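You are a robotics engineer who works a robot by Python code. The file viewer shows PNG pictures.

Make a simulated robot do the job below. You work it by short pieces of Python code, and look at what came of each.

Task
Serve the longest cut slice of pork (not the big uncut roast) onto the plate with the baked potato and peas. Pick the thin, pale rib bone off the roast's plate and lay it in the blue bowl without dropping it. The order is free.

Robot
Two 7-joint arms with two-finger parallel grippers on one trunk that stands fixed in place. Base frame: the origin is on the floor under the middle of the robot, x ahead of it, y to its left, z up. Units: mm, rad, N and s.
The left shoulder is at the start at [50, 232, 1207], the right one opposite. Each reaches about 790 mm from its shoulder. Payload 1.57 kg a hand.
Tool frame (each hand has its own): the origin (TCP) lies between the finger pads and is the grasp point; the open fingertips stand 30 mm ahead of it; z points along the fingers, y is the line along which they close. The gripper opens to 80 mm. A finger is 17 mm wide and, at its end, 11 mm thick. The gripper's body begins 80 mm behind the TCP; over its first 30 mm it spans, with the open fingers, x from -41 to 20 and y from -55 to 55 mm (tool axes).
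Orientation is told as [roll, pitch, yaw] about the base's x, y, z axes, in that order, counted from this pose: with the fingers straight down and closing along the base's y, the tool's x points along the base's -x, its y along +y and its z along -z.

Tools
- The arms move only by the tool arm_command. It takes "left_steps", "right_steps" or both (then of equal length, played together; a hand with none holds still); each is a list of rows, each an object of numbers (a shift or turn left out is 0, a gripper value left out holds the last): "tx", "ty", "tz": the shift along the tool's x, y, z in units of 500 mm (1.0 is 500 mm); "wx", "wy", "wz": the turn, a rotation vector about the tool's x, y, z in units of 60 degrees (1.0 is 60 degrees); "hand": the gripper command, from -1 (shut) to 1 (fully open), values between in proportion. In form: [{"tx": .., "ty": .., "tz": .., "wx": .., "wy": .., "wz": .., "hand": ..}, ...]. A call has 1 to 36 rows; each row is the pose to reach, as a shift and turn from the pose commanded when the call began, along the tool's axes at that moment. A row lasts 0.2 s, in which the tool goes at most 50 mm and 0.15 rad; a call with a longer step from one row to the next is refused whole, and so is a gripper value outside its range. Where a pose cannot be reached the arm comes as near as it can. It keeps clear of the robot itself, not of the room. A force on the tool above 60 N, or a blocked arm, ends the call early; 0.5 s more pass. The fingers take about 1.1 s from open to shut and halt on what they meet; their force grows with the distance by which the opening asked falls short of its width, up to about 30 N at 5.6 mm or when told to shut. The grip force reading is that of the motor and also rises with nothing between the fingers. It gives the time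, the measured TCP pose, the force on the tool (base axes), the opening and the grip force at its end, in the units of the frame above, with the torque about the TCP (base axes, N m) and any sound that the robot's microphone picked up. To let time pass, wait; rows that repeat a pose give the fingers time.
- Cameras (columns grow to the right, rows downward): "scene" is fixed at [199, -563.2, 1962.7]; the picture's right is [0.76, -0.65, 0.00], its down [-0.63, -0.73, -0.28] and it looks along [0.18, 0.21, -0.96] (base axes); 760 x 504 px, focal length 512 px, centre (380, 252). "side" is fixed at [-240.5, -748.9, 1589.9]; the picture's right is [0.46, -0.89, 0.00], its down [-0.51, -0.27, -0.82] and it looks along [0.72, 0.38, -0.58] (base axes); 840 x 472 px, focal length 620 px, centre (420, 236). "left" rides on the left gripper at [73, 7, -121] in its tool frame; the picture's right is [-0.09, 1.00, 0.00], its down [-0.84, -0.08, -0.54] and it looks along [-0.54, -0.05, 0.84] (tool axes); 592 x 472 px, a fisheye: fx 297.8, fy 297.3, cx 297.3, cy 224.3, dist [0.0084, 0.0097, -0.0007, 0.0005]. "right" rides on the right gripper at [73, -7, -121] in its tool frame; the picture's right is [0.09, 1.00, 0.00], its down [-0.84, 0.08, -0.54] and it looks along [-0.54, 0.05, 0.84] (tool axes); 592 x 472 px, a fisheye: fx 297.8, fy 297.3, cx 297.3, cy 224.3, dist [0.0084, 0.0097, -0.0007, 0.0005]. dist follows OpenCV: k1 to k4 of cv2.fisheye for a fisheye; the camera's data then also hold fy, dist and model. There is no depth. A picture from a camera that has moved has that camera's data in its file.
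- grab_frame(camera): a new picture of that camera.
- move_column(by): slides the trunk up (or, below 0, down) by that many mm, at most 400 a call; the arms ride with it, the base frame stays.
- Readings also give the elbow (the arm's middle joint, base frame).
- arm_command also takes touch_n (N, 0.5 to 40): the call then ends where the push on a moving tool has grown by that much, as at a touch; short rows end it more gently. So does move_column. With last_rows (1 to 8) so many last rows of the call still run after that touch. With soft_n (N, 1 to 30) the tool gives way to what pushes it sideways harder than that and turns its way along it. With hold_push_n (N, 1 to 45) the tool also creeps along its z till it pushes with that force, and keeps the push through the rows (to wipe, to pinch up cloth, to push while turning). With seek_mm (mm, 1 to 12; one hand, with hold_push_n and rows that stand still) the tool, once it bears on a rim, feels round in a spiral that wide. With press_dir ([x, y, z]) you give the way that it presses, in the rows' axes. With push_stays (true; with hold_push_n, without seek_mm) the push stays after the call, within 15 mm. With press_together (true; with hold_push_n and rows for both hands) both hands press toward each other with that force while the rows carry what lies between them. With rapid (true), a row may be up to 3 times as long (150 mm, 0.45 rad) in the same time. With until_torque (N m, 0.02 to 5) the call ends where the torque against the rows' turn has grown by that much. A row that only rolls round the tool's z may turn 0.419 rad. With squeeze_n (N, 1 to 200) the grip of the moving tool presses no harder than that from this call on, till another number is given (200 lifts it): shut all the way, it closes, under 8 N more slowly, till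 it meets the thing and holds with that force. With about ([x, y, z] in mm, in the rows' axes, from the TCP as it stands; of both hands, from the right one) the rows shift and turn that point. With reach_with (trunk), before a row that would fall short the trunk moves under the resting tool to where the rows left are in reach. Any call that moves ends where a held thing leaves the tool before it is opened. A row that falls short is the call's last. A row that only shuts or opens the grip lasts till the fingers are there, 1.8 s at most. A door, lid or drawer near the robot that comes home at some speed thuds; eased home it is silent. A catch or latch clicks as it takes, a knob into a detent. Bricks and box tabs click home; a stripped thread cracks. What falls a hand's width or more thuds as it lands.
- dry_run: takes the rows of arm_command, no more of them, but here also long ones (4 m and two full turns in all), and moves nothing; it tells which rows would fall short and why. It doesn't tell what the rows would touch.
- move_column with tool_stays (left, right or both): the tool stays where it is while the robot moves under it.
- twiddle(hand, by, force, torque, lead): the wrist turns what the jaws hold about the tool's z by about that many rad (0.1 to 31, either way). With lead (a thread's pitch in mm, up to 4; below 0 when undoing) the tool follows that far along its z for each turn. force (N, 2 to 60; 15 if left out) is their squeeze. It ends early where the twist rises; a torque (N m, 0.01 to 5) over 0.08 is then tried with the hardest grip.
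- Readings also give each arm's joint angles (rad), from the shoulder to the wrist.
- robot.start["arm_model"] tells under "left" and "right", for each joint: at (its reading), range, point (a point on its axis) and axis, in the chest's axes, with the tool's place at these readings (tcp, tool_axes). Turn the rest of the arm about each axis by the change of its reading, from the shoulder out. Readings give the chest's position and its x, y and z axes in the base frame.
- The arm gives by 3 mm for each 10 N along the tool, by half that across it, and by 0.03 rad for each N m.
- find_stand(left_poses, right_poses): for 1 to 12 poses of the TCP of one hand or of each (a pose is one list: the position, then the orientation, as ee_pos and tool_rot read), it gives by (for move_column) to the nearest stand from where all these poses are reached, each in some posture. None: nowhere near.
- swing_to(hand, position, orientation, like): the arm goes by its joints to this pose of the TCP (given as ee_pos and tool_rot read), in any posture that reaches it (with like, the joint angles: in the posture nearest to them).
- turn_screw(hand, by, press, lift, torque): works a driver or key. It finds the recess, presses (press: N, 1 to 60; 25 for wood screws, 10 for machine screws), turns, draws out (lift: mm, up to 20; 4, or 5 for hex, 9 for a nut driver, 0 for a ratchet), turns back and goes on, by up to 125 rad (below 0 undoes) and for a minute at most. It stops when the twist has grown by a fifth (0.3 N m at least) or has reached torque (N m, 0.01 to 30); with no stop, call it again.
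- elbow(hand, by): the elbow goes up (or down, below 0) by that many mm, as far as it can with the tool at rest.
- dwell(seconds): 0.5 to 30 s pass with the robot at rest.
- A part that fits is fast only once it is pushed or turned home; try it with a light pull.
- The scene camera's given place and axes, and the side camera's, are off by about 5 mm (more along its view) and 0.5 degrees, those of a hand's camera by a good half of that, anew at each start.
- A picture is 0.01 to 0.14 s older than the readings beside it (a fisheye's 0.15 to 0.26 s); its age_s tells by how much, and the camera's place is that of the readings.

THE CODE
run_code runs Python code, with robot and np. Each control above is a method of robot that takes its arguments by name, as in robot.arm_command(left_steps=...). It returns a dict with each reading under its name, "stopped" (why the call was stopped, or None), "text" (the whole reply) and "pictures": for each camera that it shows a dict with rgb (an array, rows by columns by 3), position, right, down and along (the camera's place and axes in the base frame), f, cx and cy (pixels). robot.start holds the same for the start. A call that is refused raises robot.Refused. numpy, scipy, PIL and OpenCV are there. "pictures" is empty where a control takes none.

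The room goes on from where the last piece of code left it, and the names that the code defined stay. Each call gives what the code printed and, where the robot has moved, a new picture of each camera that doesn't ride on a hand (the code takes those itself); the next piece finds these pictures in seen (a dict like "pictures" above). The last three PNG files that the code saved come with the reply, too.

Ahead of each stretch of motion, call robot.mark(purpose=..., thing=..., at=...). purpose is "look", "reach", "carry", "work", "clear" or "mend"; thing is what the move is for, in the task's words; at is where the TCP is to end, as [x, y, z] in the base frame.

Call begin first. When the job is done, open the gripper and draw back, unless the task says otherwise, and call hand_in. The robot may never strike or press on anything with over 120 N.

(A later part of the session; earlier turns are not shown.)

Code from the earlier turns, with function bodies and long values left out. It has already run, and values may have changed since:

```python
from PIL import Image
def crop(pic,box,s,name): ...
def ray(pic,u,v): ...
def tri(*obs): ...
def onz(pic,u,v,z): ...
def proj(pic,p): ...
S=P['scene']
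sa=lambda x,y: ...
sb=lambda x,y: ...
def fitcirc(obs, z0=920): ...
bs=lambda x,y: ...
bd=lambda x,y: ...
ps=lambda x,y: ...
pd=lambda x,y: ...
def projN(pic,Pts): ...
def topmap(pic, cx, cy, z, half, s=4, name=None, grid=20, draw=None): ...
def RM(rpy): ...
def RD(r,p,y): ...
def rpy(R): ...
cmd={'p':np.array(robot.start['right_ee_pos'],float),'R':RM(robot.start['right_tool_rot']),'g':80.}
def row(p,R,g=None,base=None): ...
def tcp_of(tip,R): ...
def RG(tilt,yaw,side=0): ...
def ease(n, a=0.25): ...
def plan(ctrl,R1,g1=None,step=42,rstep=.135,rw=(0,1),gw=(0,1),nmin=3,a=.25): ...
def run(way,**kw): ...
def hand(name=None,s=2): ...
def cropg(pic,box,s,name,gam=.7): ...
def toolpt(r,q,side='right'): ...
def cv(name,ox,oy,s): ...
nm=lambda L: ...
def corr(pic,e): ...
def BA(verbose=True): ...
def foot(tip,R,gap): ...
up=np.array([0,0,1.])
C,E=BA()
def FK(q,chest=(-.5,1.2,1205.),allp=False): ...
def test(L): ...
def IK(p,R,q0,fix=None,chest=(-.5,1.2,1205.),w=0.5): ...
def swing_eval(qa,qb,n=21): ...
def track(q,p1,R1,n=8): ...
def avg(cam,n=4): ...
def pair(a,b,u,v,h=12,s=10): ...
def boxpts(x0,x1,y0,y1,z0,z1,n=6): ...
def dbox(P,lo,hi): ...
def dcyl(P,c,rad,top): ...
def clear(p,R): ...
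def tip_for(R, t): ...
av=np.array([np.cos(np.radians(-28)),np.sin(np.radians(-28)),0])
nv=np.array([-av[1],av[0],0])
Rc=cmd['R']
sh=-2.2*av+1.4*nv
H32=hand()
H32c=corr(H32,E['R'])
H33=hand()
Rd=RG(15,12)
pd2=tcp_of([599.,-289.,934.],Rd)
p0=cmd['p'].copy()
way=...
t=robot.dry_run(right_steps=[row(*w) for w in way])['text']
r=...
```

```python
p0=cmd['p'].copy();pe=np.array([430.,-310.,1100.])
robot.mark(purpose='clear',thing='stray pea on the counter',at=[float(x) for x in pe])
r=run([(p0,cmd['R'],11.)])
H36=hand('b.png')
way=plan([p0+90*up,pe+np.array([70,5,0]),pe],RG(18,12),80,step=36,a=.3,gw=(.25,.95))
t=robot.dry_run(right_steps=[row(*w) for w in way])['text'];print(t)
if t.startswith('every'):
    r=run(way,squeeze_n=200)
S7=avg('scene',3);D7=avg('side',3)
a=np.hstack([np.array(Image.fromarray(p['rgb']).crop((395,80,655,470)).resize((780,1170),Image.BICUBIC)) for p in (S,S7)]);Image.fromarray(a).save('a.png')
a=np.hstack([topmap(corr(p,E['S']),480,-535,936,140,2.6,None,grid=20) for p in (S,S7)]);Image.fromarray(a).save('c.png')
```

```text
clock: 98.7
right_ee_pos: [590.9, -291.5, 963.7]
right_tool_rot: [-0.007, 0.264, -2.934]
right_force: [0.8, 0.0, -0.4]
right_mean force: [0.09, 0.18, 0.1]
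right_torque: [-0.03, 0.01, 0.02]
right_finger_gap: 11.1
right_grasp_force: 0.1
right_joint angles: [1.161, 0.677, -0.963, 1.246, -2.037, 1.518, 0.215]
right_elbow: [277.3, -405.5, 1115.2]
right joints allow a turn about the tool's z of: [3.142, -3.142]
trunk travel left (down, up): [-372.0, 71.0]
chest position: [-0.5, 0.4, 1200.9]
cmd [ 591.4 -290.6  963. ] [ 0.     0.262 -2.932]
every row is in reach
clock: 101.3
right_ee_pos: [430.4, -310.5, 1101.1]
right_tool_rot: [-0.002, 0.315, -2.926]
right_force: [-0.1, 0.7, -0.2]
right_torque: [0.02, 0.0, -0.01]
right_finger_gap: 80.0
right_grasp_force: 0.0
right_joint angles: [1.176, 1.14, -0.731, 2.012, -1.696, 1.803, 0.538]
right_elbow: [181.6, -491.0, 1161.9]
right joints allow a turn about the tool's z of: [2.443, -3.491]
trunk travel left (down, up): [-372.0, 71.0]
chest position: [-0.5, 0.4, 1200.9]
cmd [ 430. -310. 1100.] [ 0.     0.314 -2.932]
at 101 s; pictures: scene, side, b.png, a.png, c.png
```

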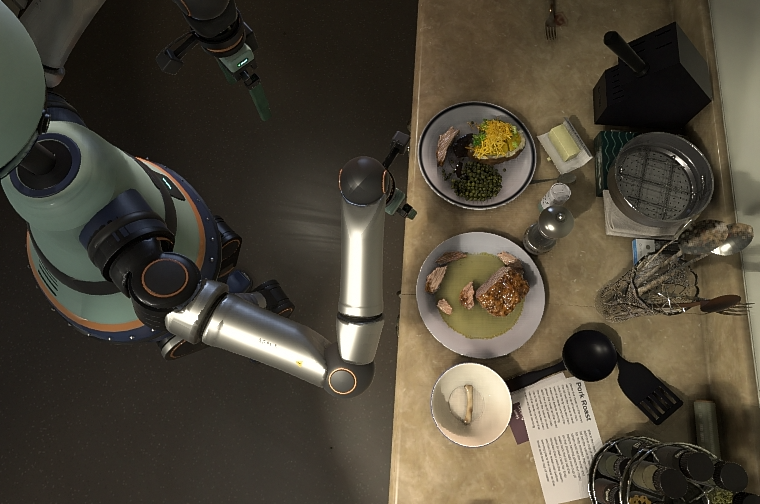

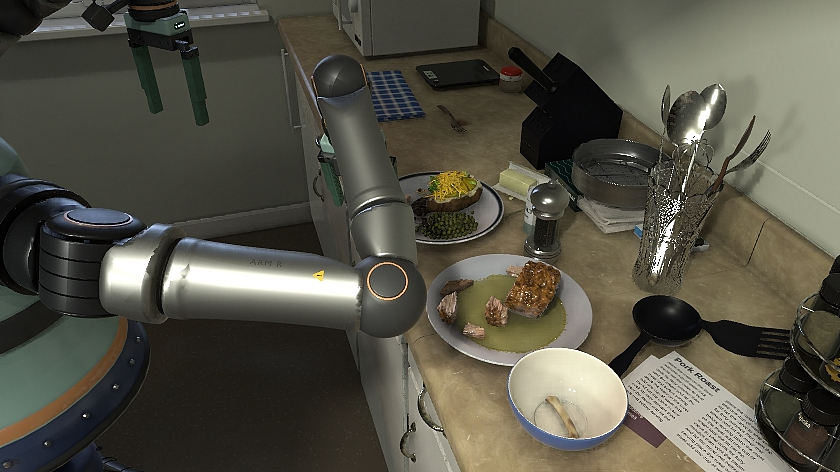

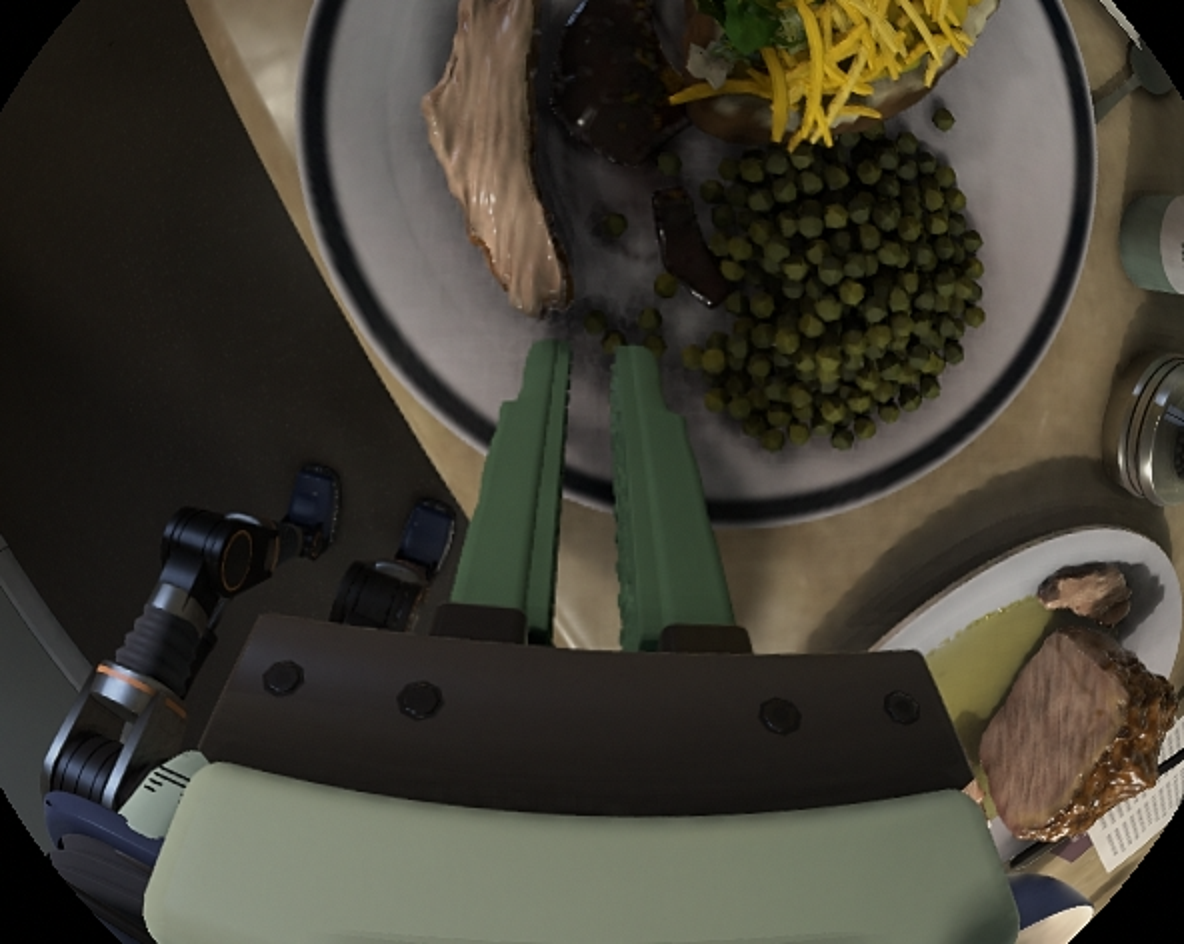

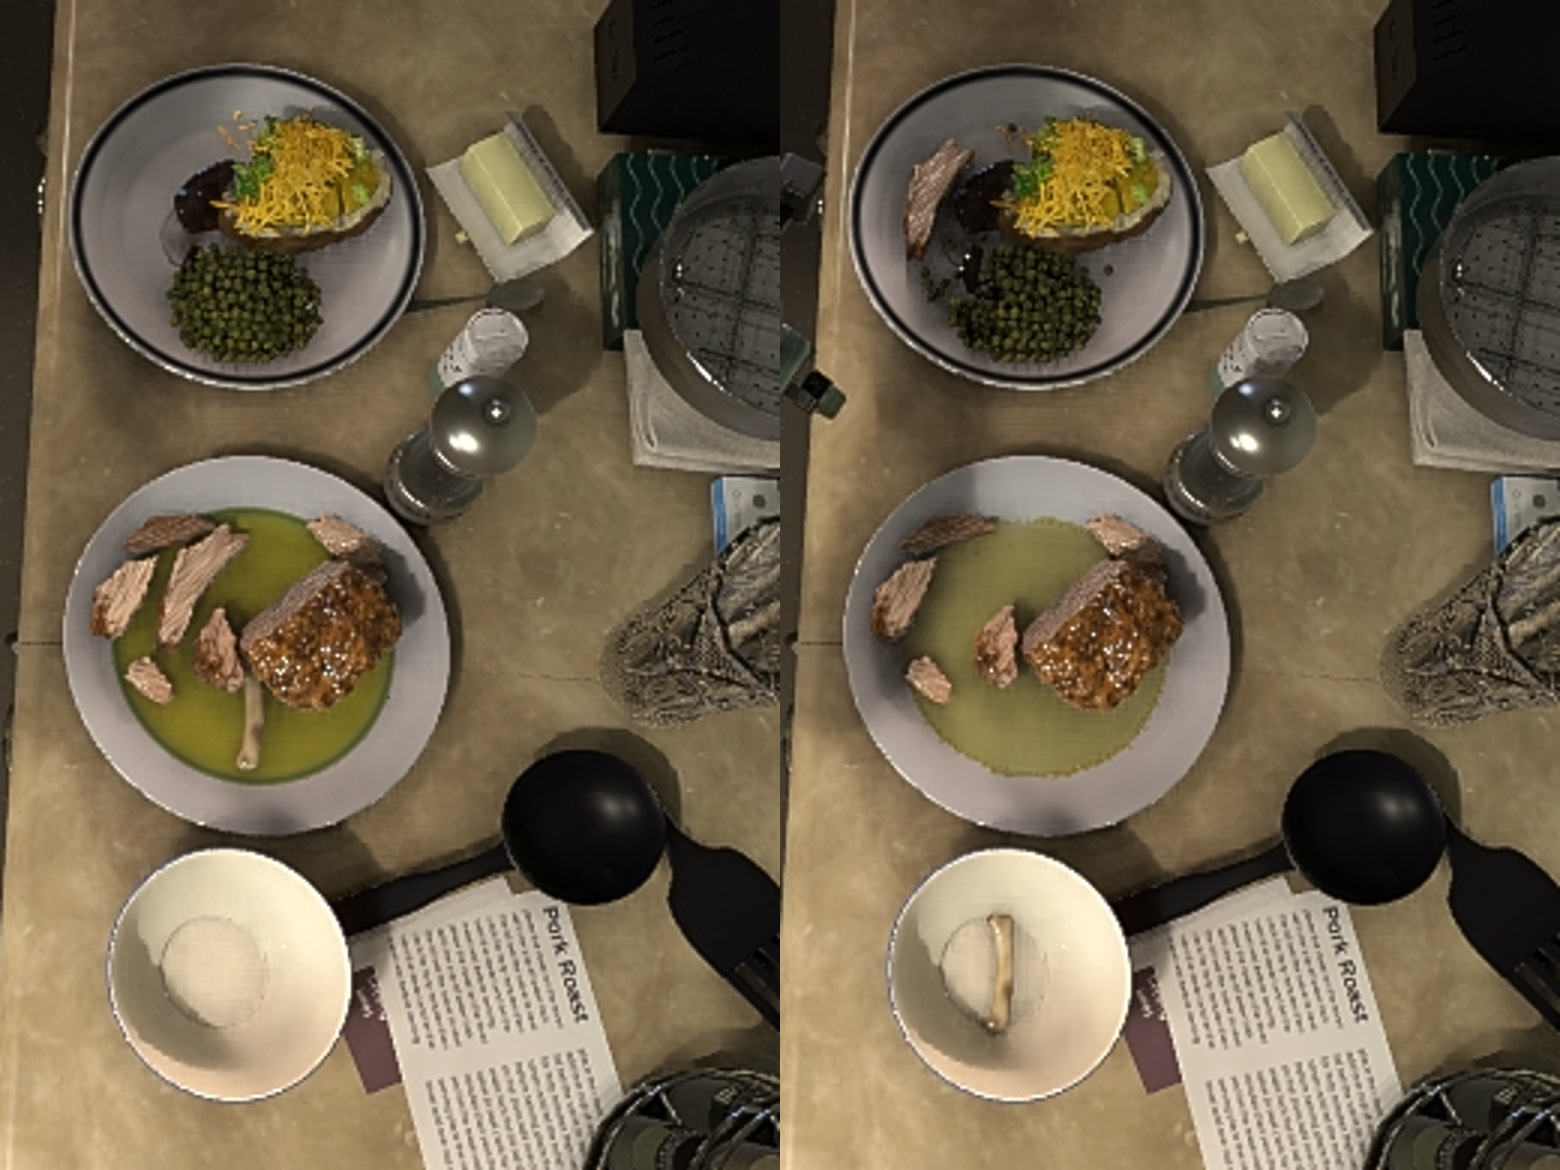

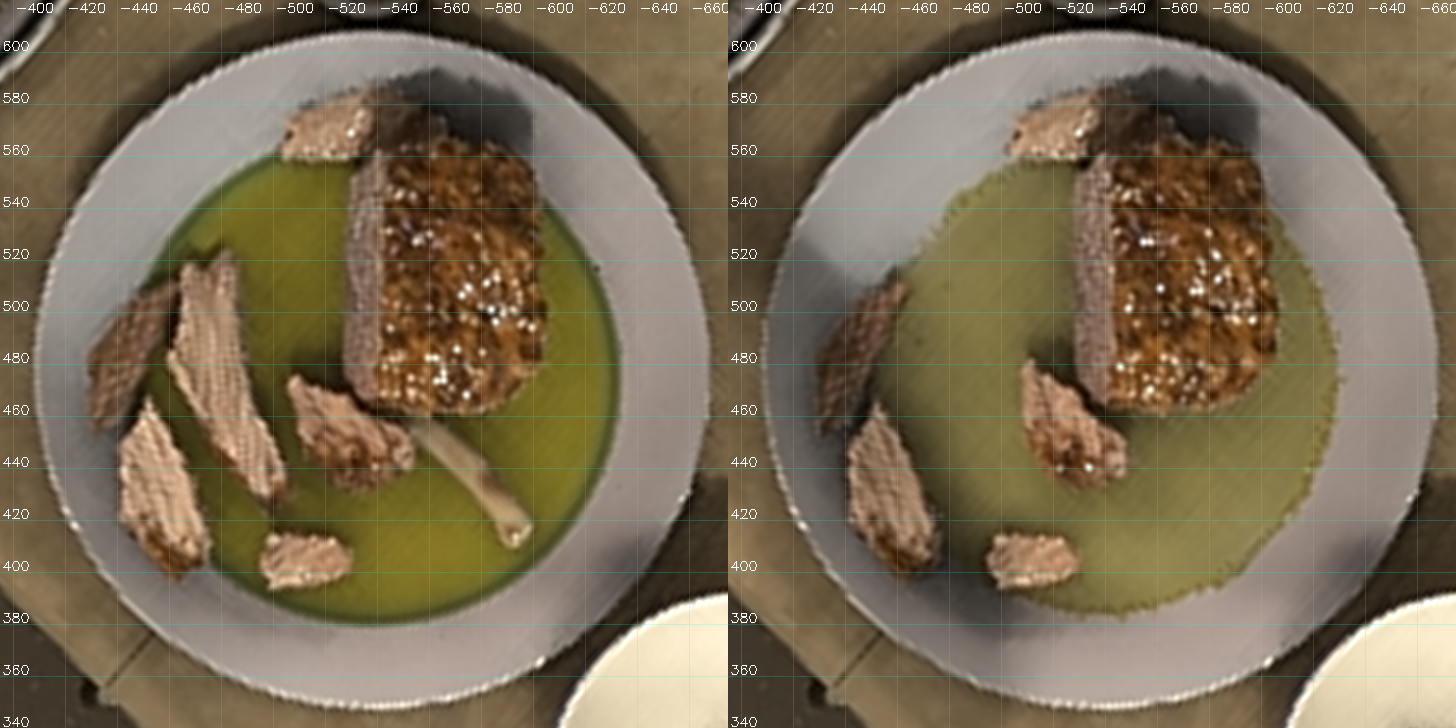

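Request:
hand_in()

```text
Handed in.
```

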